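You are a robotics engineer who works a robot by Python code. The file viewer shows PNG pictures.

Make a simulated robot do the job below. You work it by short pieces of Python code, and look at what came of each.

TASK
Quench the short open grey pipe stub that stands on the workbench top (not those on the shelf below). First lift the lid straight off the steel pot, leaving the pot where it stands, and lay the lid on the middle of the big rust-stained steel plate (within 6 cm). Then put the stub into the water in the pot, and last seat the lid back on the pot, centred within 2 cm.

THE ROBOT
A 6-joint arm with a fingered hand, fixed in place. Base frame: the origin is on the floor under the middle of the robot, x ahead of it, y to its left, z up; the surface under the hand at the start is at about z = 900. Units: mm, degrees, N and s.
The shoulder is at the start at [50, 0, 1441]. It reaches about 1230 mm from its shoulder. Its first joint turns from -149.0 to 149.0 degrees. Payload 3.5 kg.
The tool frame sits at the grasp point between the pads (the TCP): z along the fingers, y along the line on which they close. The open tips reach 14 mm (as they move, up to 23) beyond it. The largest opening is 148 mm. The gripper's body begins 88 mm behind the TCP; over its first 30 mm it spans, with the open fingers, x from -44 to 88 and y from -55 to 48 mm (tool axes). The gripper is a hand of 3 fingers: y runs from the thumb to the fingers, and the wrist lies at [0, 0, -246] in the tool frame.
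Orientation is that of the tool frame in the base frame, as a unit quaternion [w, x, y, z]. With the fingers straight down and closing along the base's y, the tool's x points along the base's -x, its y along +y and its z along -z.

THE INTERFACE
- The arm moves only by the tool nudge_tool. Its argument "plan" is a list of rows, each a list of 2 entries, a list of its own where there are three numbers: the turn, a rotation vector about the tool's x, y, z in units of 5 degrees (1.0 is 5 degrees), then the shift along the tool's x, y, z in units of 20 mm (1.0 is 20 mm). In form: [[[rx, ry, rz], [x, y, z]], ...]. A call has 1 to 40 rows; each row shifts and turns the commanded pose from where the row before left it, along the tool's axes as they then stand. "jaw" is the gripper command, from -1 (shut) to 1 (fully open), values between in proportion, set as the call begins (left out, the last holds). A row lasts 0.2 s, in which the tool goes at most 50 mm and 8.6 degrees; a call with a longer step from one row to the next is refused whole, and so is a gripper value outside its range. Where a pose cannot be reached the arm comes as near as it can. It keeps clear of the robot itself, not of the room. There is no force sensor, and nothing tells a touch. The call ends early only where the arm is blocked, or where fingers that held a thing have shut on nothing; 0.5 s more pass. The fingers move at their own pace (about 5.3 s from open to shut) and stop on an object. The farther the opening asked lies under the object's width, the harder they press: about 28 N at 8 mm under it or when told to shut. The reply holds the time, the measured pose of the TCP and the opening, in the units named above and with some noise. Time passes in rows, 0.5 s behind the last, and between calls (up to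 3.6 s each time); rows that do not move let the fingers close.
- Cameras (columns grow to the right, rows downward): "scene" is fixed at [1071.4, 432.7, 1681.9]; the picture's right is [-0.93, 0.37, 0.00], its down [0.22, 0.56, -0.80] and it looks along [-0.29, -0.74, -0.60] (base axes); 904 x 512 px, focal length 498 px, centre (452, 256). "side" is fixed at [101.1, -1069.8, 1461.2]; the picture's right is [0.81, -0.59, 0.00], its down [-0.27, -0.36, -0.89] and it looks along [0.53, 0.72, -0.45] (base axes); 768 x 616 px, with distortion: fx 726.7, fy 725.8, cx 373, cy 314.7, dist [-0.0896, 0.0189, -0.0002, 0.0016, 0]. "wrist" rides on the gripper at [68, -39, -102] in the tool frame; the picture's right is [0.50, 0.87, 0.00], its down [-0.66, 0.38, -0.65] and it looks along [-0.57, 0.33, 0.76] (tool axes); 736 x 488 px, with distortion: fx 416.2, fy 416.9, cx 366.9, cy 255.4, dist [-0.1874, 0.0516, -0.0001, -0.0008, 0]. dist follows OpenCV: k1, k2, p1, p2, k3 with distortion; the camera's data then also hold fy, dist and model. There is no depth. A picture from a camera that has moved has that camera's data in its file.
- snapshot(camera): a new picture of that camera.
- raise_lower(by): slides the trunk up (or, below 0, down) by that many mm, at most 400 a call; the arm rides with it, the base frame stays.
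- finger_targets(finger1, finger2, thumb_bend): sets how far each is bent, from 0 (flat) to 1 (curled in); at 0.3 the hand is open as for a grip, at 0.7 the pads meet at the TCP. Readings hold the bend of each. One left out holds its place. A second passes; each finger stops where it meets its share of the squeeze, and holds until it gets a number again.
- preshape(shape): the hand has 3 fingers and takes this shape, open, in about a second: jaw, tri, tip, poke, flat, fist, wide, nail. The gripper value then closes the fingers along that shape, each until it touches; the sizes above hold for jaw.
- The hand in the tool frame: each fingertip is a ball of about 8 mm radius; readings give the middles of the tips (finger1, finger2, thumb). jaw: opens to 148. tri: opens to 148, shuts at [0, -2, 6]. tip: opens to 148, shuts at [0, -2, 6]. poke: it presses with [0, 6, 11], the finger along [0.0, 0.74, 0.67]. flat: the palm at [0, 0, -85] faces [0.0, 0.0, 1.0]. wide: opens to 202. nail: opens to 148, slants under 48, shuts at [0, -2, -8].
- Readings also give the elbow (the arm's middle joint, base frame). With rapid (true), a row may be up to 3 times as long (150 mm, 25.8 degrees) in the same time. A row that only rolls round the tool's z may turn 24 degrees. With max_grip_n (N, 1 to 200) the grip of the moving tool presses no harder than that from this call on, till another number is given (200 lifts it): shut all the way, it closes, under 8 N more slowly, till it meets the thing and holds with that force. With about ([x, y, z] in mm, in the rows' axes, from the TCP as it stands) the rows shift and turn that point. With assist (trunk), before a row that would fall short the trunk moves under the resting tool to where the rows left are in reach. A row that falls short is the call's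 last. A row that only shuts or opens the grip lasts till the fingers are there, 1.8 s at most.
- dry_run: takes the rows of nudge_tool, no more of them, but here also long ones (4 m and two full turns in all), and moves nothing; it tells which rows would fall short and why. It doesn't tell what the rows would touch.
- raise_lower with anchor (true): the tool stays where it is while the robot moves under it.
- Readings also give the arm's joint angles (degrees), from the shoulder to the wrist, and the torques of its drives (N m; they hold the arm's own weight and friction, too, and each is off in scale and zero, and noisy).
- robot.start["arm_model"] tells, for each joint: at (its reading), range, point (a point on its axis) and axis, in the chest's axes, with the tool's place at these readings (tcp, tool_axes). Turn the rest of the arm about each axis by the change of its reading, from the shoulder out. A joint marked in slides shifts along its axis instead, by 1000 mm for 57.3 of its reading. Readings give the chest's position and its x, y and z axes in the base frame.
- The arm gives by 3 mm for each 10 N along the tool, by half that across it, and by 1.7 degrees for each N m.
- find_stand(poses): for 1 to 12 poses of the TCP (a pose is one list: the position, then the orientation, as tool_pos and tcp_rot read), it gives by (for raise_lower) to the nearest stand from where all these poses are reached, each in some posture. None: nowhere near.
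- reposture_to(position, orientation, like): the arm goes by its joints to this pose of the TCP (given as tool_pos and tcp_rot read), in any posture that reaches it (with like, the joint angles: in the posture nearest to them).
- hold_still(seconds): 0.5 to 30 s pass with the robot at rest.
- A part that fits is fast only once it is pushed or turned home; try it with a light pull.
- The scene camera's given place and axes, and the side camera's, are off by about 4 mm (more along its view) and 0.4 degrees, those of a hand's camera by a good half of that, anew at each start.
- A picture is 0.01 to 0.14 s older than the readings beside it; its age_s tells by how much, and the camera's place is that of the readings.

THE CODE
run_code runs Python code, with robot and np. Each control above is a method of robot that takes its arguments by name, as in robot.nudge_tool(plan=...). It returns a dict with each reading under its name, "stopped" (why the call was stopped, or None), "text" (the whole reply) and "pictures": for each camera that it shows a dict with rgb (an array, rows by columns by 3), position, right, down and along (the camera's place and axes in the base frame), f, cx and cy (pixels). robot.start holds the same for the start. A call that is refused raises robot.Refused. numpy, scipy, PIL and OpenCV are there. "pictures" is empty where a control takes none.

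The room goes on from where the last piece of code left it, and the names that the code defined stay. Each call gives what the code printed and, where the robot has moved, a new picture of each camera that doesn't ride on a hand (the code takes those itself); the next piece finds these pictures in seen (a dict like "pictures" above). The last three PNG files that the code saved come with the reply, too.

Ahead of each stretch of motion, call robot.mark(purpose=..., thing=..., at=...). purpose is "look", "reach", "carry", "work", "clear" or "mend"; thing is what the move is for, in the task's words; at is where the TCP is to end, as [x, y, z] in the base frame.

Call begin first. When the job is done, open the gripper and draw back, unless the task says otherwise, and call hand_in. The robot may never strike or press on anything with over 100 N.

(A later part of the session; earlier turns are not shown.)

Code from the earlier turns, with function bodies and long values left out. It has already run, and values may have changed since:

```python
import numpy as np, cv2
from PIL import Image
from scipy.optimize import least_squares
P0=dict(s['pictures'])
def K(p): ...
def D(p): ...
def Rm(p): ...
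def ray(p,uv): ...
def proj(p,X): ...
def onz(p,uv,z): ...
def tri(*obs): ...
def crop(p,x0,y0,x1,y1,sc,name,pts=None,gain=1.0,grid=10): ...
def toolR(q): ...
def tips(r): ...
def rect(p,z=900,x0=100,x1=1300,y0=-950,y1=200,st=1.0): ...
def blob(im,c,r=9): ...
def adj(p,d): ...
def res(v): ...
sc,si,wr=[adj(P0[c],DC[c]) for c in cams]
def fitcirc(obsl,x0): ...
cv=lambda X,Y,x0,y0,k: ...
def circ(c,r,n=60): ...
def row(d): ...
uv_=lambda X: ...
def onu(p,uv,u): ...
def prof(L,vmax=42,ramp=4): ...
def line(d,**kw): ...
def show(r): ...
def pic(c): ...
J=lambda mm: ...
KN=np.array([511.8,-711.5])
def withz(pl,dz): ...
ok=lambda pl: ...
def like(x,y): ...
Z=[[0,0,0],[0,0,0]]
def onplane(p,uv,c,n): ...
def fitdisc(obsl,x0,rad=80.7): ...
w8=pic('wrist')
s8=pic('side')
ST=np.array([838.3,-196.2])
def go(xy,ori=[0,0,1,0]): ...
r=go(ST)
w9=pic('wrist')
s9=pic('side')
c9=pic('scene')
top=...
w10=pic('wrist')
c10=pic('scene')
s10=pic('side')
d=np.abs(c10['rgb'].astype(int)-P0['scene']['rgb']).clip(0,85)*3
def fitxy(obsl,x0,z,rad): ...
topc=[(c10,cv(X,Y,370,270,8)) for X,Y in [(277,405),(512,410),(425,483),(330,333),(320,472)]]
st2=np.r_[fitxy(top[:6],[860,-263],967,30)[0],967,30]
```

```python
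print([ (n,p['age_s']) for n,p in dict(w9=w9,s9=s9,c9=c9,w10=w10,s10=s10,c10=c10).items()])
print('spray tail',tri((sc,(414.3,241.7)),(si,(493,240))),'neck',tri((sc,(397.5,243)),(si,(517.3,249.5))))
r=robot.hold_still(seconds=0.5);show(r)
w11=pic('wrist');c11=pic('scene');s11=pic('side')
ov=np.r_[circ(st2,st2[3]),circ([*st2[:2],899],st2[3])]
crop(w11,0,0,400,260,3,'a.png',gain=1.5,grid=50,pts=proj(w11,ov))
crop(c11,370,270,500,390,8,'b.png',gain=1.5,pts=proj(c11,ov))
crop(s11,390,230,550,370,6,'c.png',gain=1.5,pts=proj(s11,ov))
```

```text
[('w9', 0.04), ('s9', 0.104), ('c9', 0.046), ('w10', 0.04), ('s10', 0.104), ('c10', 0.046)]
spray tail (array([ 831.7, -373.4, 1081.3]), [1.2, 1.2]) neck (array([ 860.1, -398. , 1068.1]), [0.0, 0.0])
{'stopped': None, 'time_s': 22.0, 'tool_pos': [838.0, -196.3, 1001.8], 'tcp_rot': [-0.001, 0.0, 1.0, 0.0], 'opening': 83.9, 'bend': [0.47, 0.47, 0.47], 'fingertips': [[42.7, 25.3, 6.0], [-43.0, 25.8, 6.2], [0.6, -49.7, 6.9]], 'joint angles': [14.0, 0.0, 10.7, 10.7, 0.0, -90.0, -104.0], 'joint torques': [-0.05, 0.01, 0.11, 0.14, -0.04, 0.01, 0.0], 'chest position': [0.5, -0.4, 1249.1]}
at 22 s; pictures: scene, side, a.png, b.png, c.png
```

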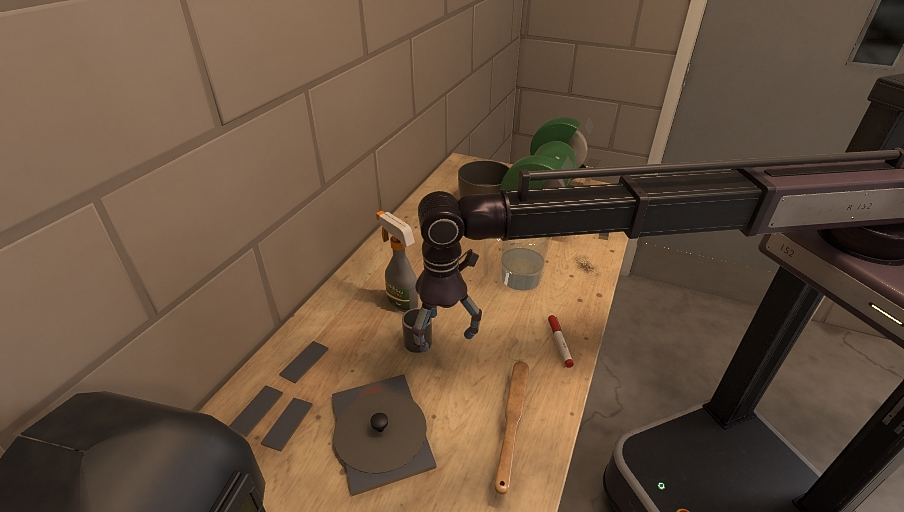

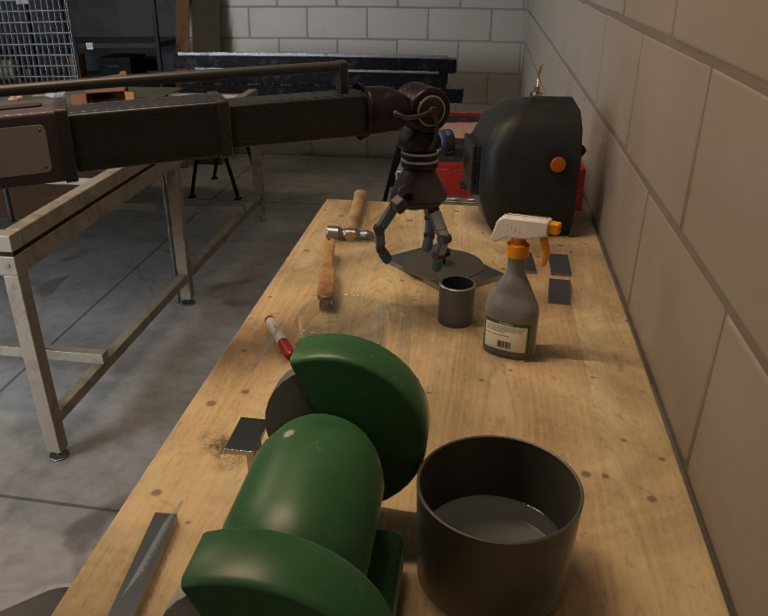

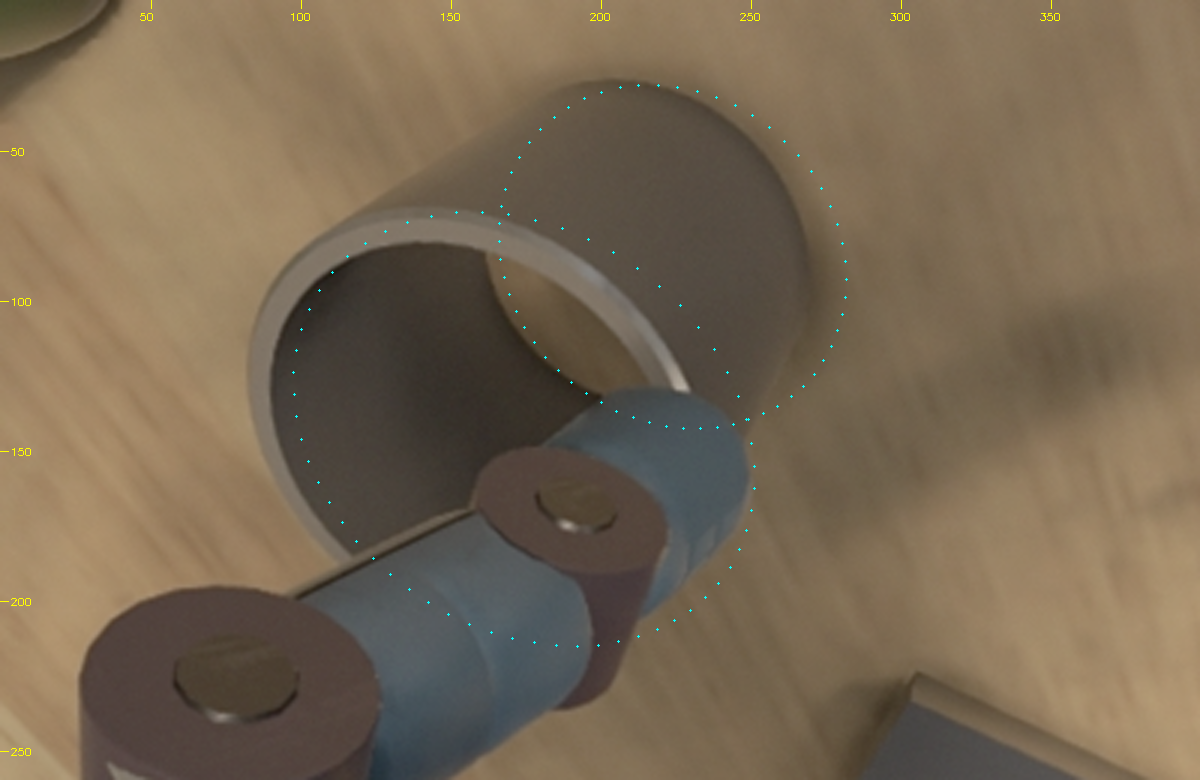

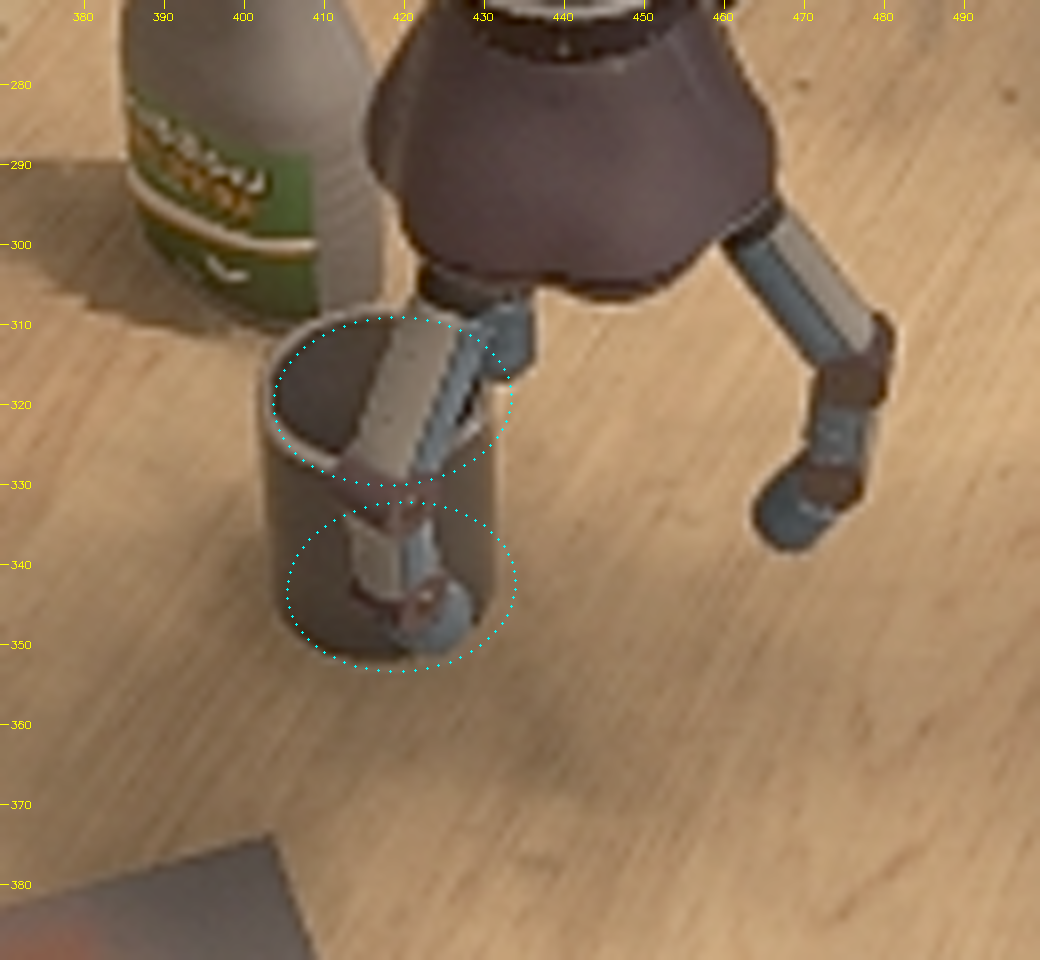

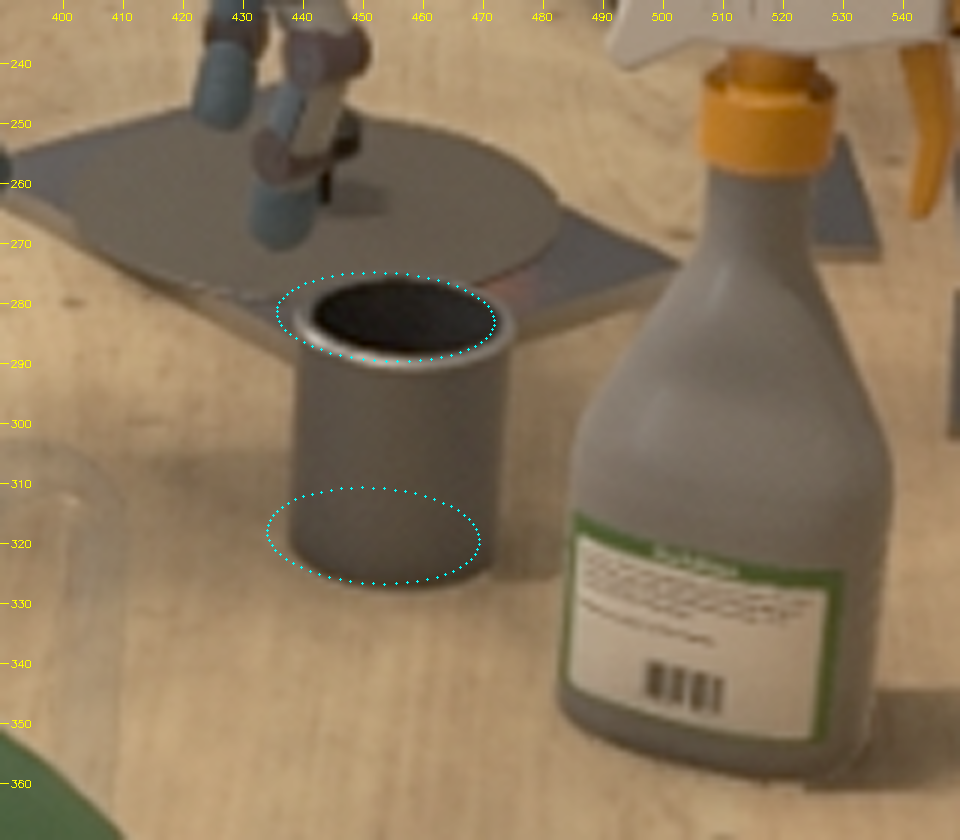

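```python
a=fitxy([(w11,cv(X,Y,0,0,3)) for X,Y in [(247,370),(420,207),(300,252),(600,270),(680,370),(320,545)]],[863,-271],967,30)
b=fitxy([(s11,cv(X,Y,390,230,6)) for X,Y in [(296,322),(514,325),(405,276),(405,368)]],[863,-271],967,30)
c=fitxy([(c11,cv(X,Y,370,270,8)) for X,Y in [(260,390),(496,400),(365,306),(310,462)]],[863,-271],967,30)
print(a,b,c)
ST=(a[0]*2+c[0])/3
assert np.linalg.norm(a[0]-b[0])<5
robot.mark(purpose='reach',thing='short grey pipe stub',at=[float(ST[0]),float(ST[1]),958])
r=go(ST);print(r['text'])
w12=pic('wrist');s12=pic('side')
ov=np.r_[circ([*ST,967],30),circ([*ST,899],30)]
crop(w12,0,0,736,488,2,'a.png',gain=1.5,grid=50,pts=proj(w12,ov))
crop(s12,390,170,570,370,5,'b.png',gain=1.5,pts=proj(s12,ov))
```

```text
(array([ 863.7, -271.5]), np.float64(0.4)) (array([ 863.7, -271. ]), np.float64(1.1)) (array([ 863.7, -271. ]), np.float64(0.5))
time_s: 23.0
tool_pos: [865.0, -271.6, 1002.5]
tcp_rot: [-0.001, 0.0, 1.0, 0.001]
opening: 83.9
shape: jaw
bend: [0.47, 0.47, 0.47]
fingertips: [[42.7, 25.3, 6.0], [-43.0, 25.8, 6.2], [0.6, -49.7, 6.9]]
joint angles: [18.4, 0.0, 12.0, 12.0, 0.1, -90.1, -108.5]
joint torques: [0.55, 0.0, -0.27, -0.12, -0.16, 0.11, 0.01]
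elbow: [770.2, -236.9, 1250.8]
trunk travel left (down, up): [-763.0, 207.0]
chest position: [0.5, -0.3, 1249.1]
chest axes: [[1.0, 0.0, 0.0], [0.0, 1.0, -0.0001], [0.0, 0.0001, 1.0]]
at 23 s; pictures: scene, side, a.png, b.png
```

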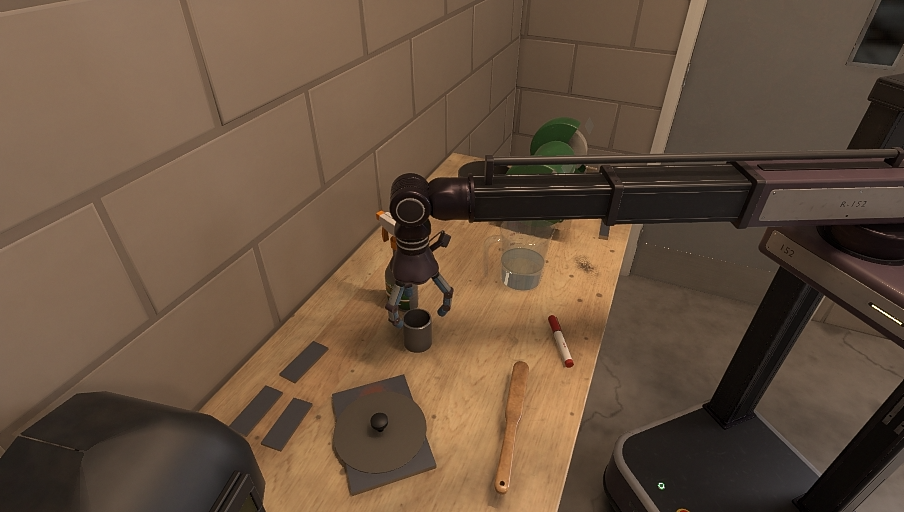

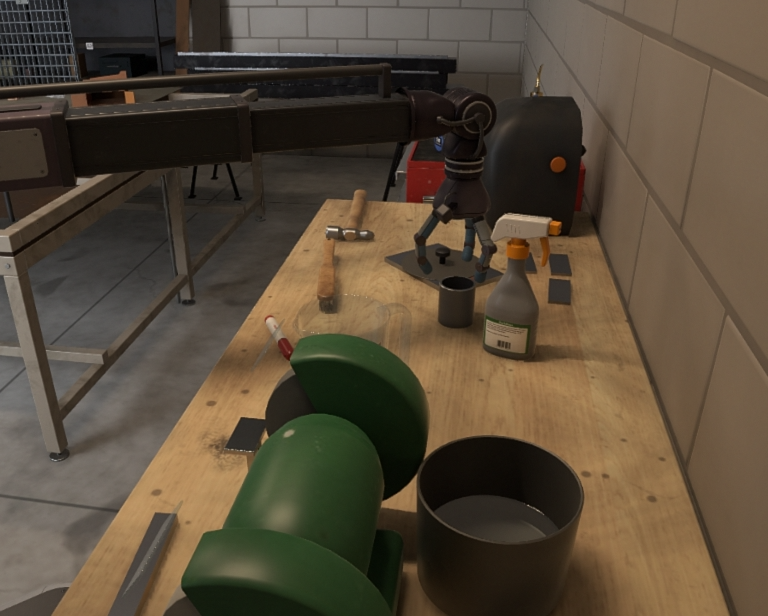

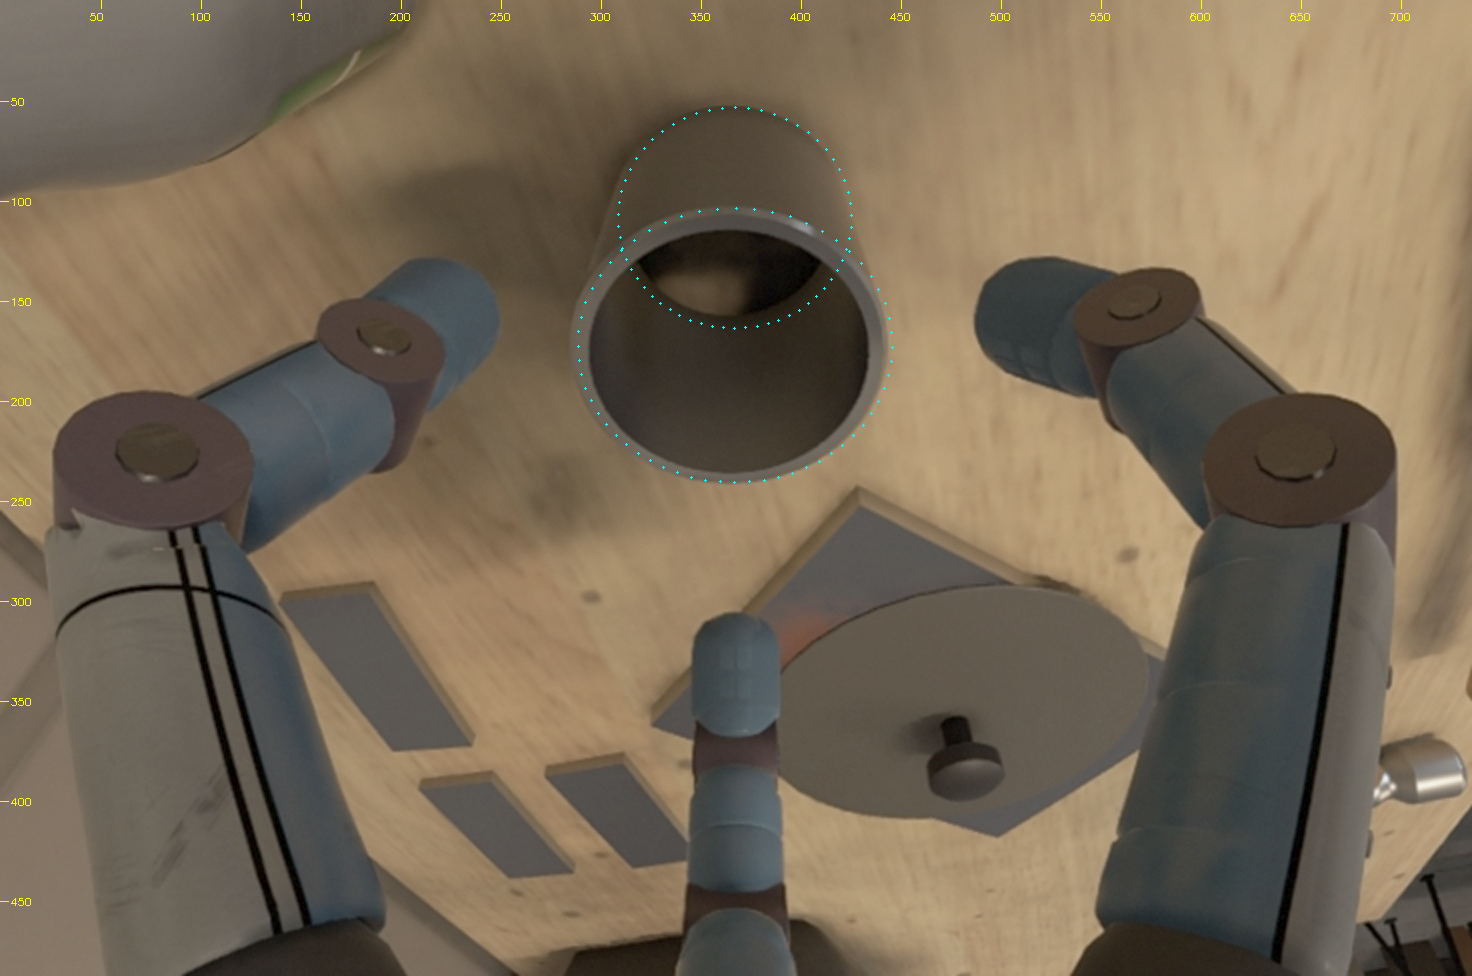

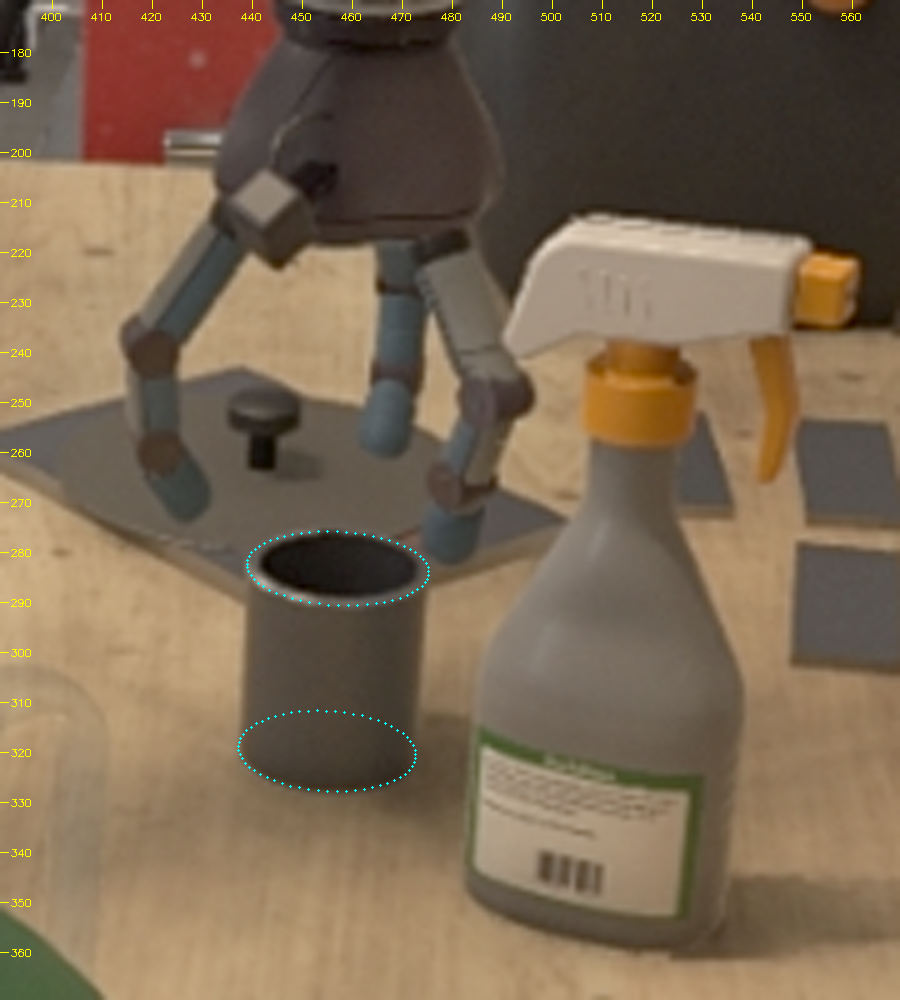

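```python
print('spray ridge',tri((sc,(385,213.5)),(si,(548,216.5))),tri((sc,(405,226.5)),(si,(506,213))))
r=robot.raise_lower(by=-46);show(r)
w13=pic('wrist')
crop(w13,0,0,736,488,1,'c.png',gain=1.5,grid=50,pts=proj(w13,ov))
s13=pic('side')
dif=np.abs(s13['rgb'][305:330,430:480].astype(float).mean(2)/s13['rgb'][340:360,430:470].mean()-s12['rgb'][305:330,430:480].astype(float).mean(2)/s12['rgb'][340:360,430:470].mean()).mean()
print('change at stub foot',dif)
if dif<0.1:
    r=robot.nudge_tool(plan=[Z],jaw=-1);print(r['text'])
rS=r
w14=pic('wrist');s14=pic('side')
crop(w14,0,0,736,488,2,'a.png',gain=1.5,grid=50,pts=proj(w14,ov))
crop(s14,390,170,570,370,5,'b.png',gain=1.5,pts=proj(s14,ov))
```

```text
spray ridge (array([ 874.8, -433.7, 1125. ]), [2.3, 2.3]) (array([ 848.6, -378.3, 1120.4]), [1.7, 1.7])
{'stopped': None, 'time_s': 24.1, 'tool_pos': [863.1, -271.4, 955.7], 'tcp_rot': [-0.001, 0.0, 1.0, 0.0], 'opening': 83.9, 'bend': [0.47, 0.47, 0.47], 'fingertips': [[42.7, 25.3, 6.0], [-43.0, 25.8, 6.2], [0.6, -49.7, 6.9]], 'joint angles': [18.4, 0.0, 12.0, 12.0, 0.0, -90.0, -108.4], 'joint torques': [0.23, 0.03, -0.09, 0.03, -0.04, -0.02, 0.01], 'chest position': [-0.4, -0.1, 1201.9]}
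change at stub foot 0.045601015893801077
time_s: 25.9
tool_pos: [863.2, -271.4, 955.7]
tcp_rot: [-0.001, 0.0, 1.0, 0.0]
opening: 55.1
shape: jaw
bend: [0.56, 0.56, 0.55]
fingertips: [[28.8, 17.0, 5.1], [-30.3, 16.0, 4.4], [0.1, -34.9, 4.2]]
joint angles: [18.4, 0.0, 12.0, 12.0, 0.0, -90.0, -108.4]
joint torques: [0.38, 0.03, 0.39, 0.15, -0.02, 0.05, -0.01]
elbow: [767.7, -239.9, 1200.5]
joints allow a turn about the tool's z of: [280.0, -60.0]
trunk travel left (down, up): [-717.0, 253.0]
chest position: [-0.2, -0.2, 1202.1]
chest axes: [[1.0, 0.0001, -0.0002], [-0.0001, 1.0, 0.0001], [0.0002, -0.0001, 1.0]]
at 26 s; pictures: scene, side, c.png, a.png, b.png
```

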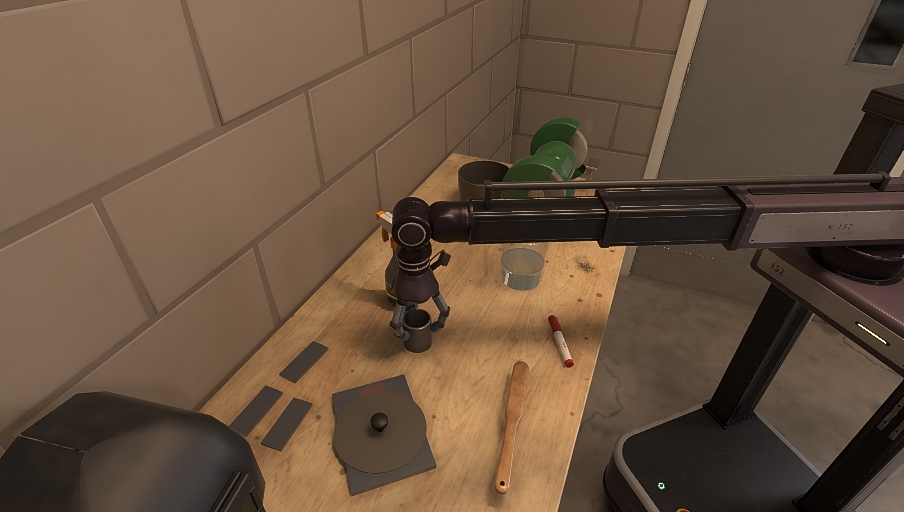

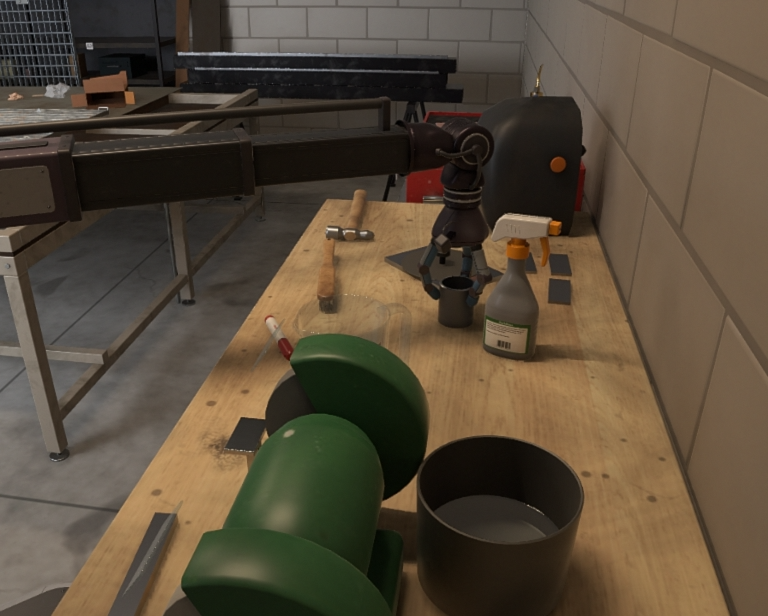

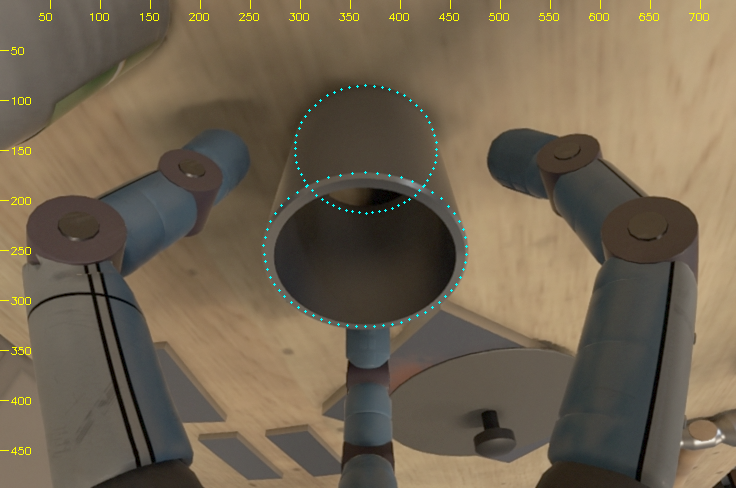

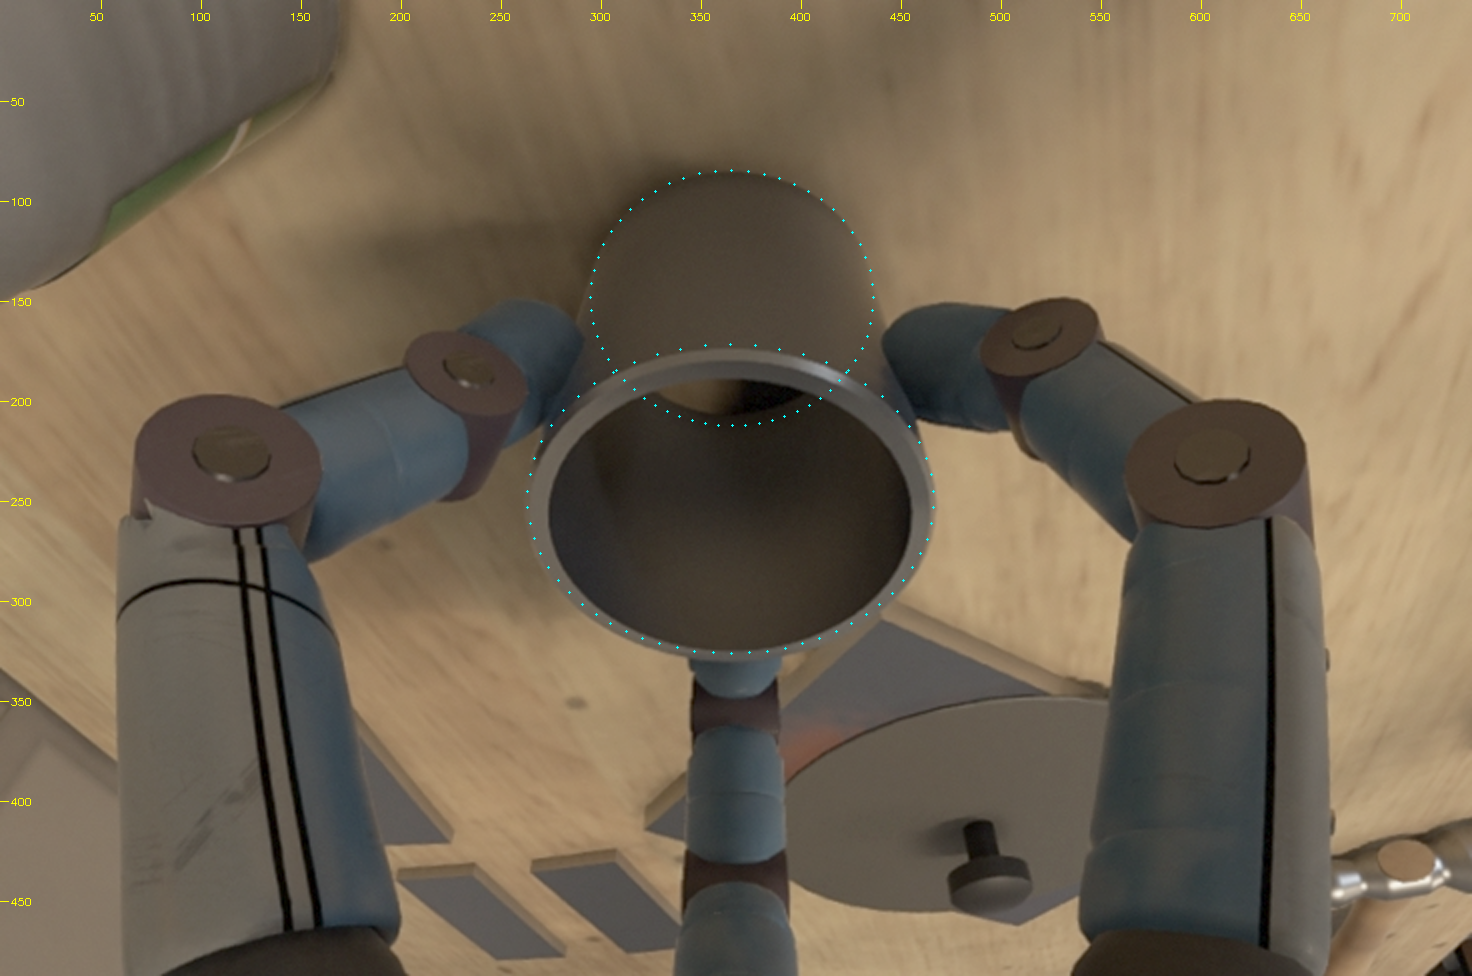

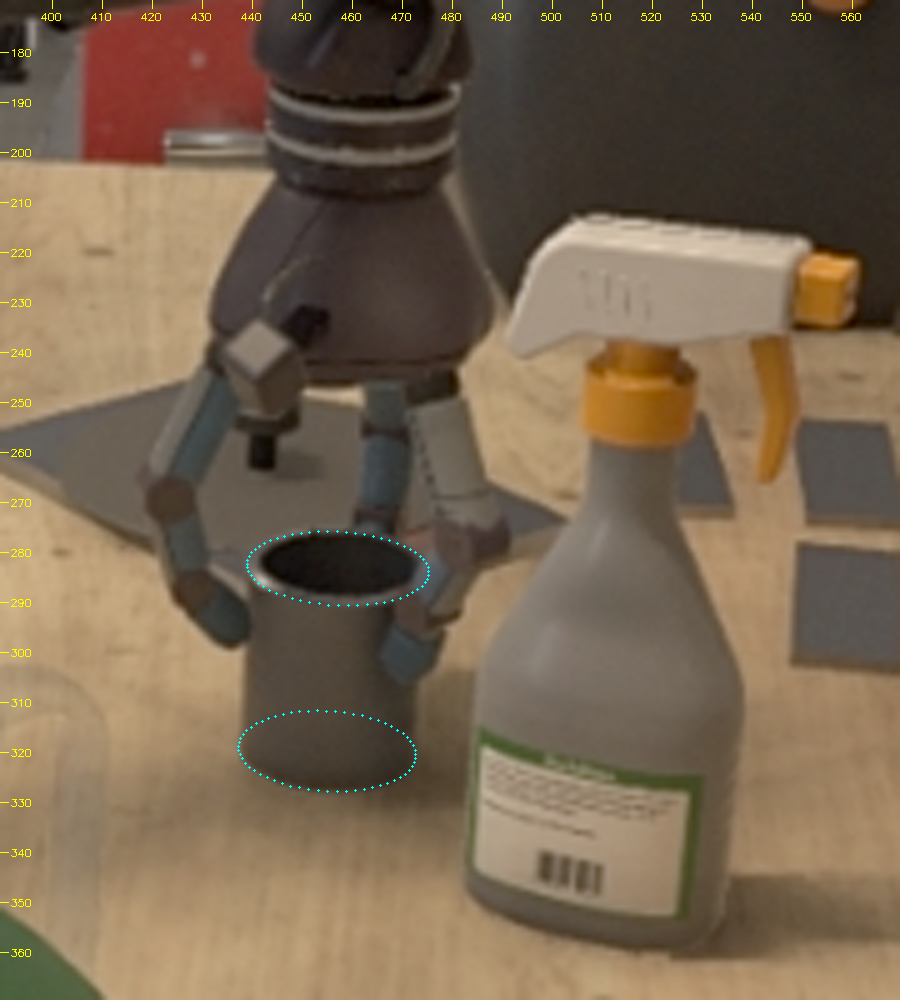

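```python
robot.mark(purpose='carry',thing='short grey pipe stub',at=[511.6,-712,958])
r=robot.raise_lower(by=249);print(r['text'])
w15=pic('wrist');s15=pic('side');c15=pic('scene')
dz=r['tool_pos'][2]-955.7
ov2=ov+[0,0,dz]
crop(w15,0,0,736,488,2,'a.png',gain=1.5,grid=50,pts=proj(w15,ov2))
crop(s15,400,70,580,270,5,'b.png',gain=1.5,pts=proj(s15,ov2))
```

```text
time_s: 29.2
tool_pos: [862.3, -272.5, 1206.1]
tcp_rot: [-0.001, 0.0, 1.0, 0.0]
opening: 55.1
shape: jaw
bend: [0.56, 0.56, 0.55]
fingertips: [[28.8, 17.0, 5.1], [-28.9, 18.5, 4.5], [0.1, -34.9, 4.2]]
joint angles: [18.4, 0.0, 12.0, 12.0, 0.0, -90.0, -108.4]
joint torques: [-0.02, 0.04, -0.25, -0.01, -0.04, -0.02, 0.0]
elbow: [771.0, -241.5, 1452.9]
trunk travel left (down, up): [-966.0, 4.0]
chest position: [0.6, 0.2, 1452.7]
chest axes: [[1.0, 0.0, -0.0003], [0.0, 1.0, 0.0001], [0.0003, -0.0001, 1.0]]
at 29 s; pictures: scene, side, a.png, b.png
```

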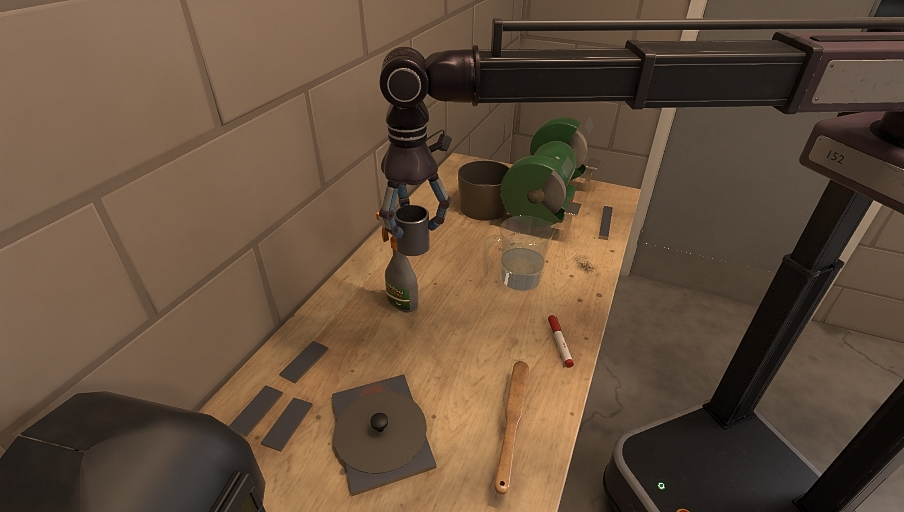

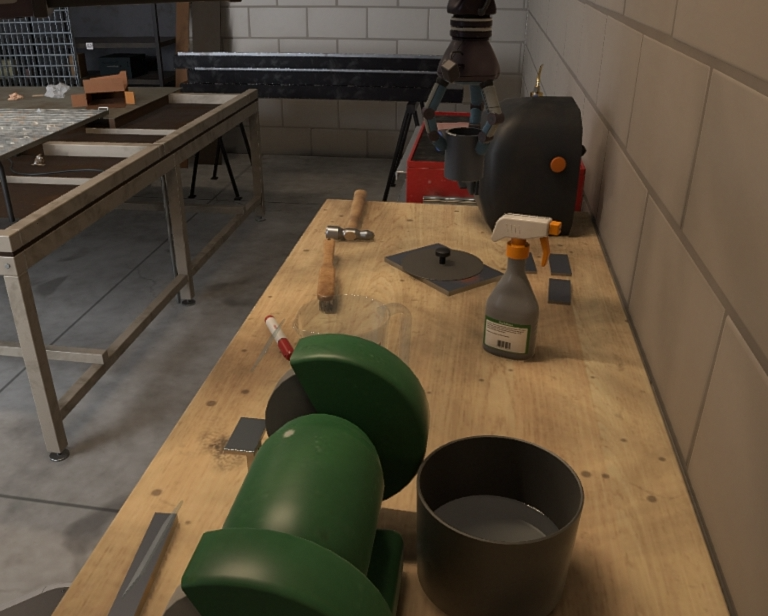

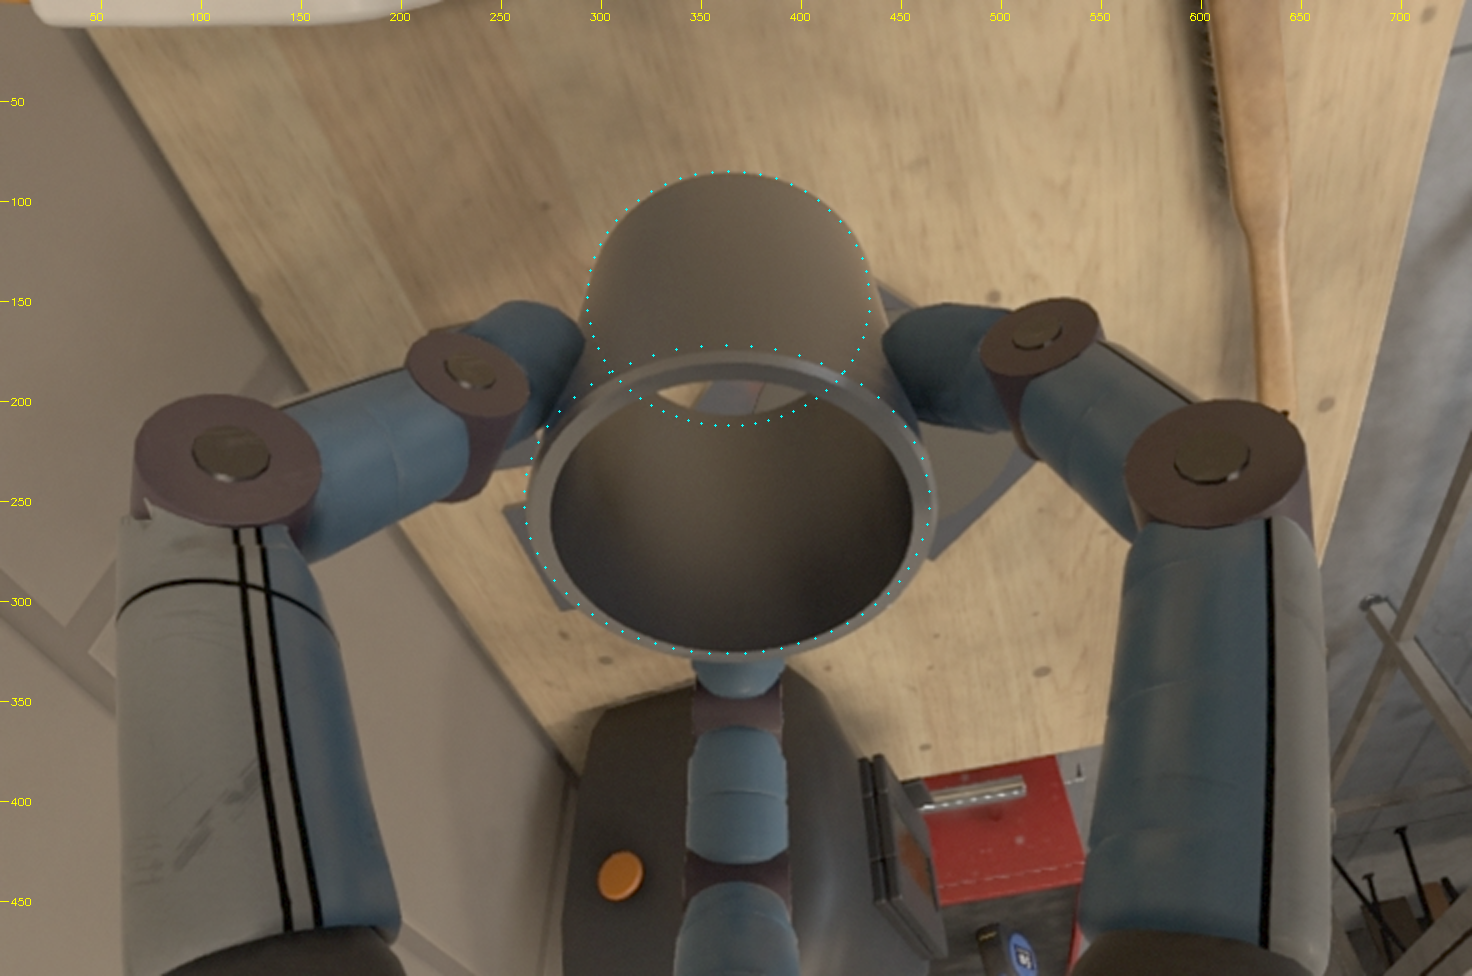

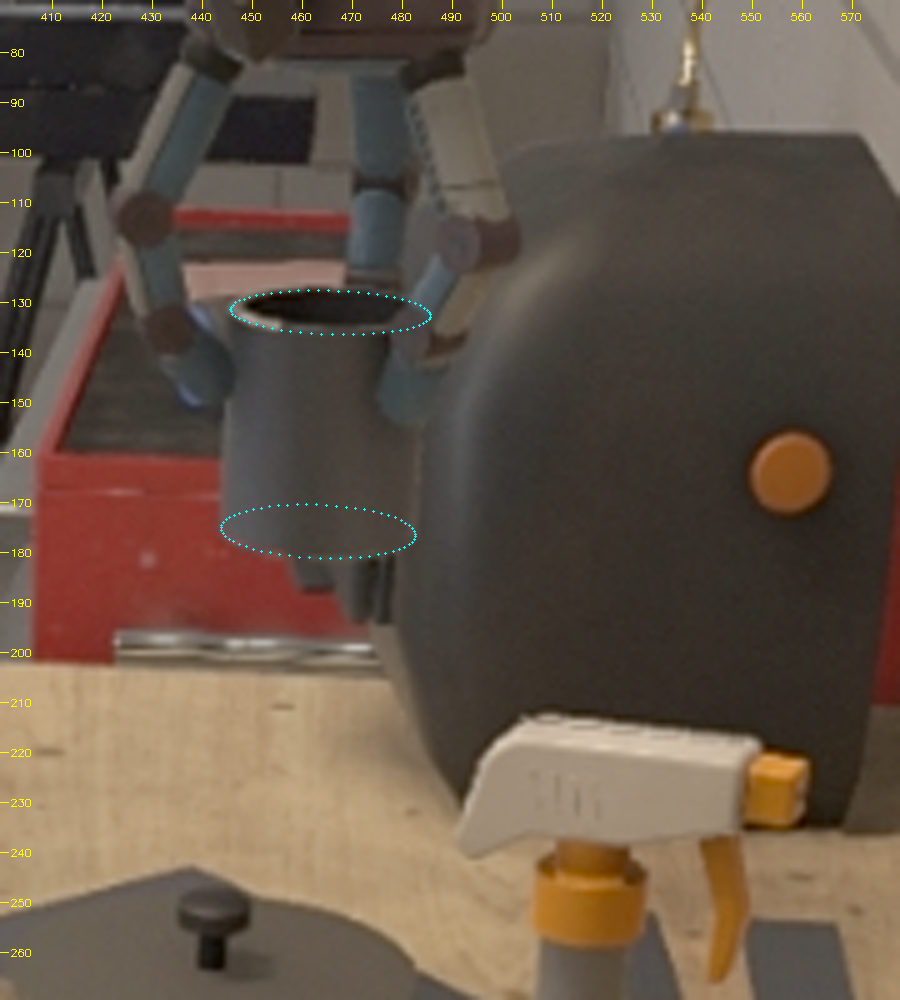

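```python
r=go(KN);print(r['text'])
w16=pic('wrist');s16=pic('side');c16=pic('scene')
ovp=np.r_[circ([*KN,1014],75.3),circ([*KN,1014],77.5)]
crop(w16,0,0,736,488,2,'a.png',gain=1.7,grid=50,pts=proj(w16,ovp))
crop(s16,390,230,650,616,3,'b.png',gain=1.6,grid=20,pts=proj(s16,np.r_[ovp,circ([*KN,r['tool_pos'][2]+12],30),circ([*KN,r['tool_pos'][2]-56.5],30)]))
crop(w16,230,0,510,180,5,'c.png',gain=1.9,grid=20,pts=proj(w16,ovp))
```

```text
time_s: 32.3
tool_pos: [511.7, -710.9, 1206.4]
tcp_rot: [-0.001, 0.0, 1.0, 0.0]
opening: 55.1
shape: jaw
bend: [0.56, 0.56, 0.55]
fingertips: [[28.8, 17.0, 5.1], [-28.9, 18.5, 4.5], [0.1, -34.9, 4.2]]
joint angles: [57.0, 0.0, 11.7, 11.7, 0.0, -90.0, -147.0]
joint torques: [-0.35, 0.09, 0.66, 0.58, -0.16, 0.02, 0.03]
elbow: [455.6, -630.4, 1450.0]
trunk travel left (down, up): [-966.0, 4.0]
chest position: [0.3, -0.1, 1452.6]
chest axes: [[1.0, 0.0, -0.0001], [0.0, 1.0, 0.0003], [0.0001, -0.0003, 1.0]]
at 32 s; pictures: scene, side, a.png, b.png, c.png
```

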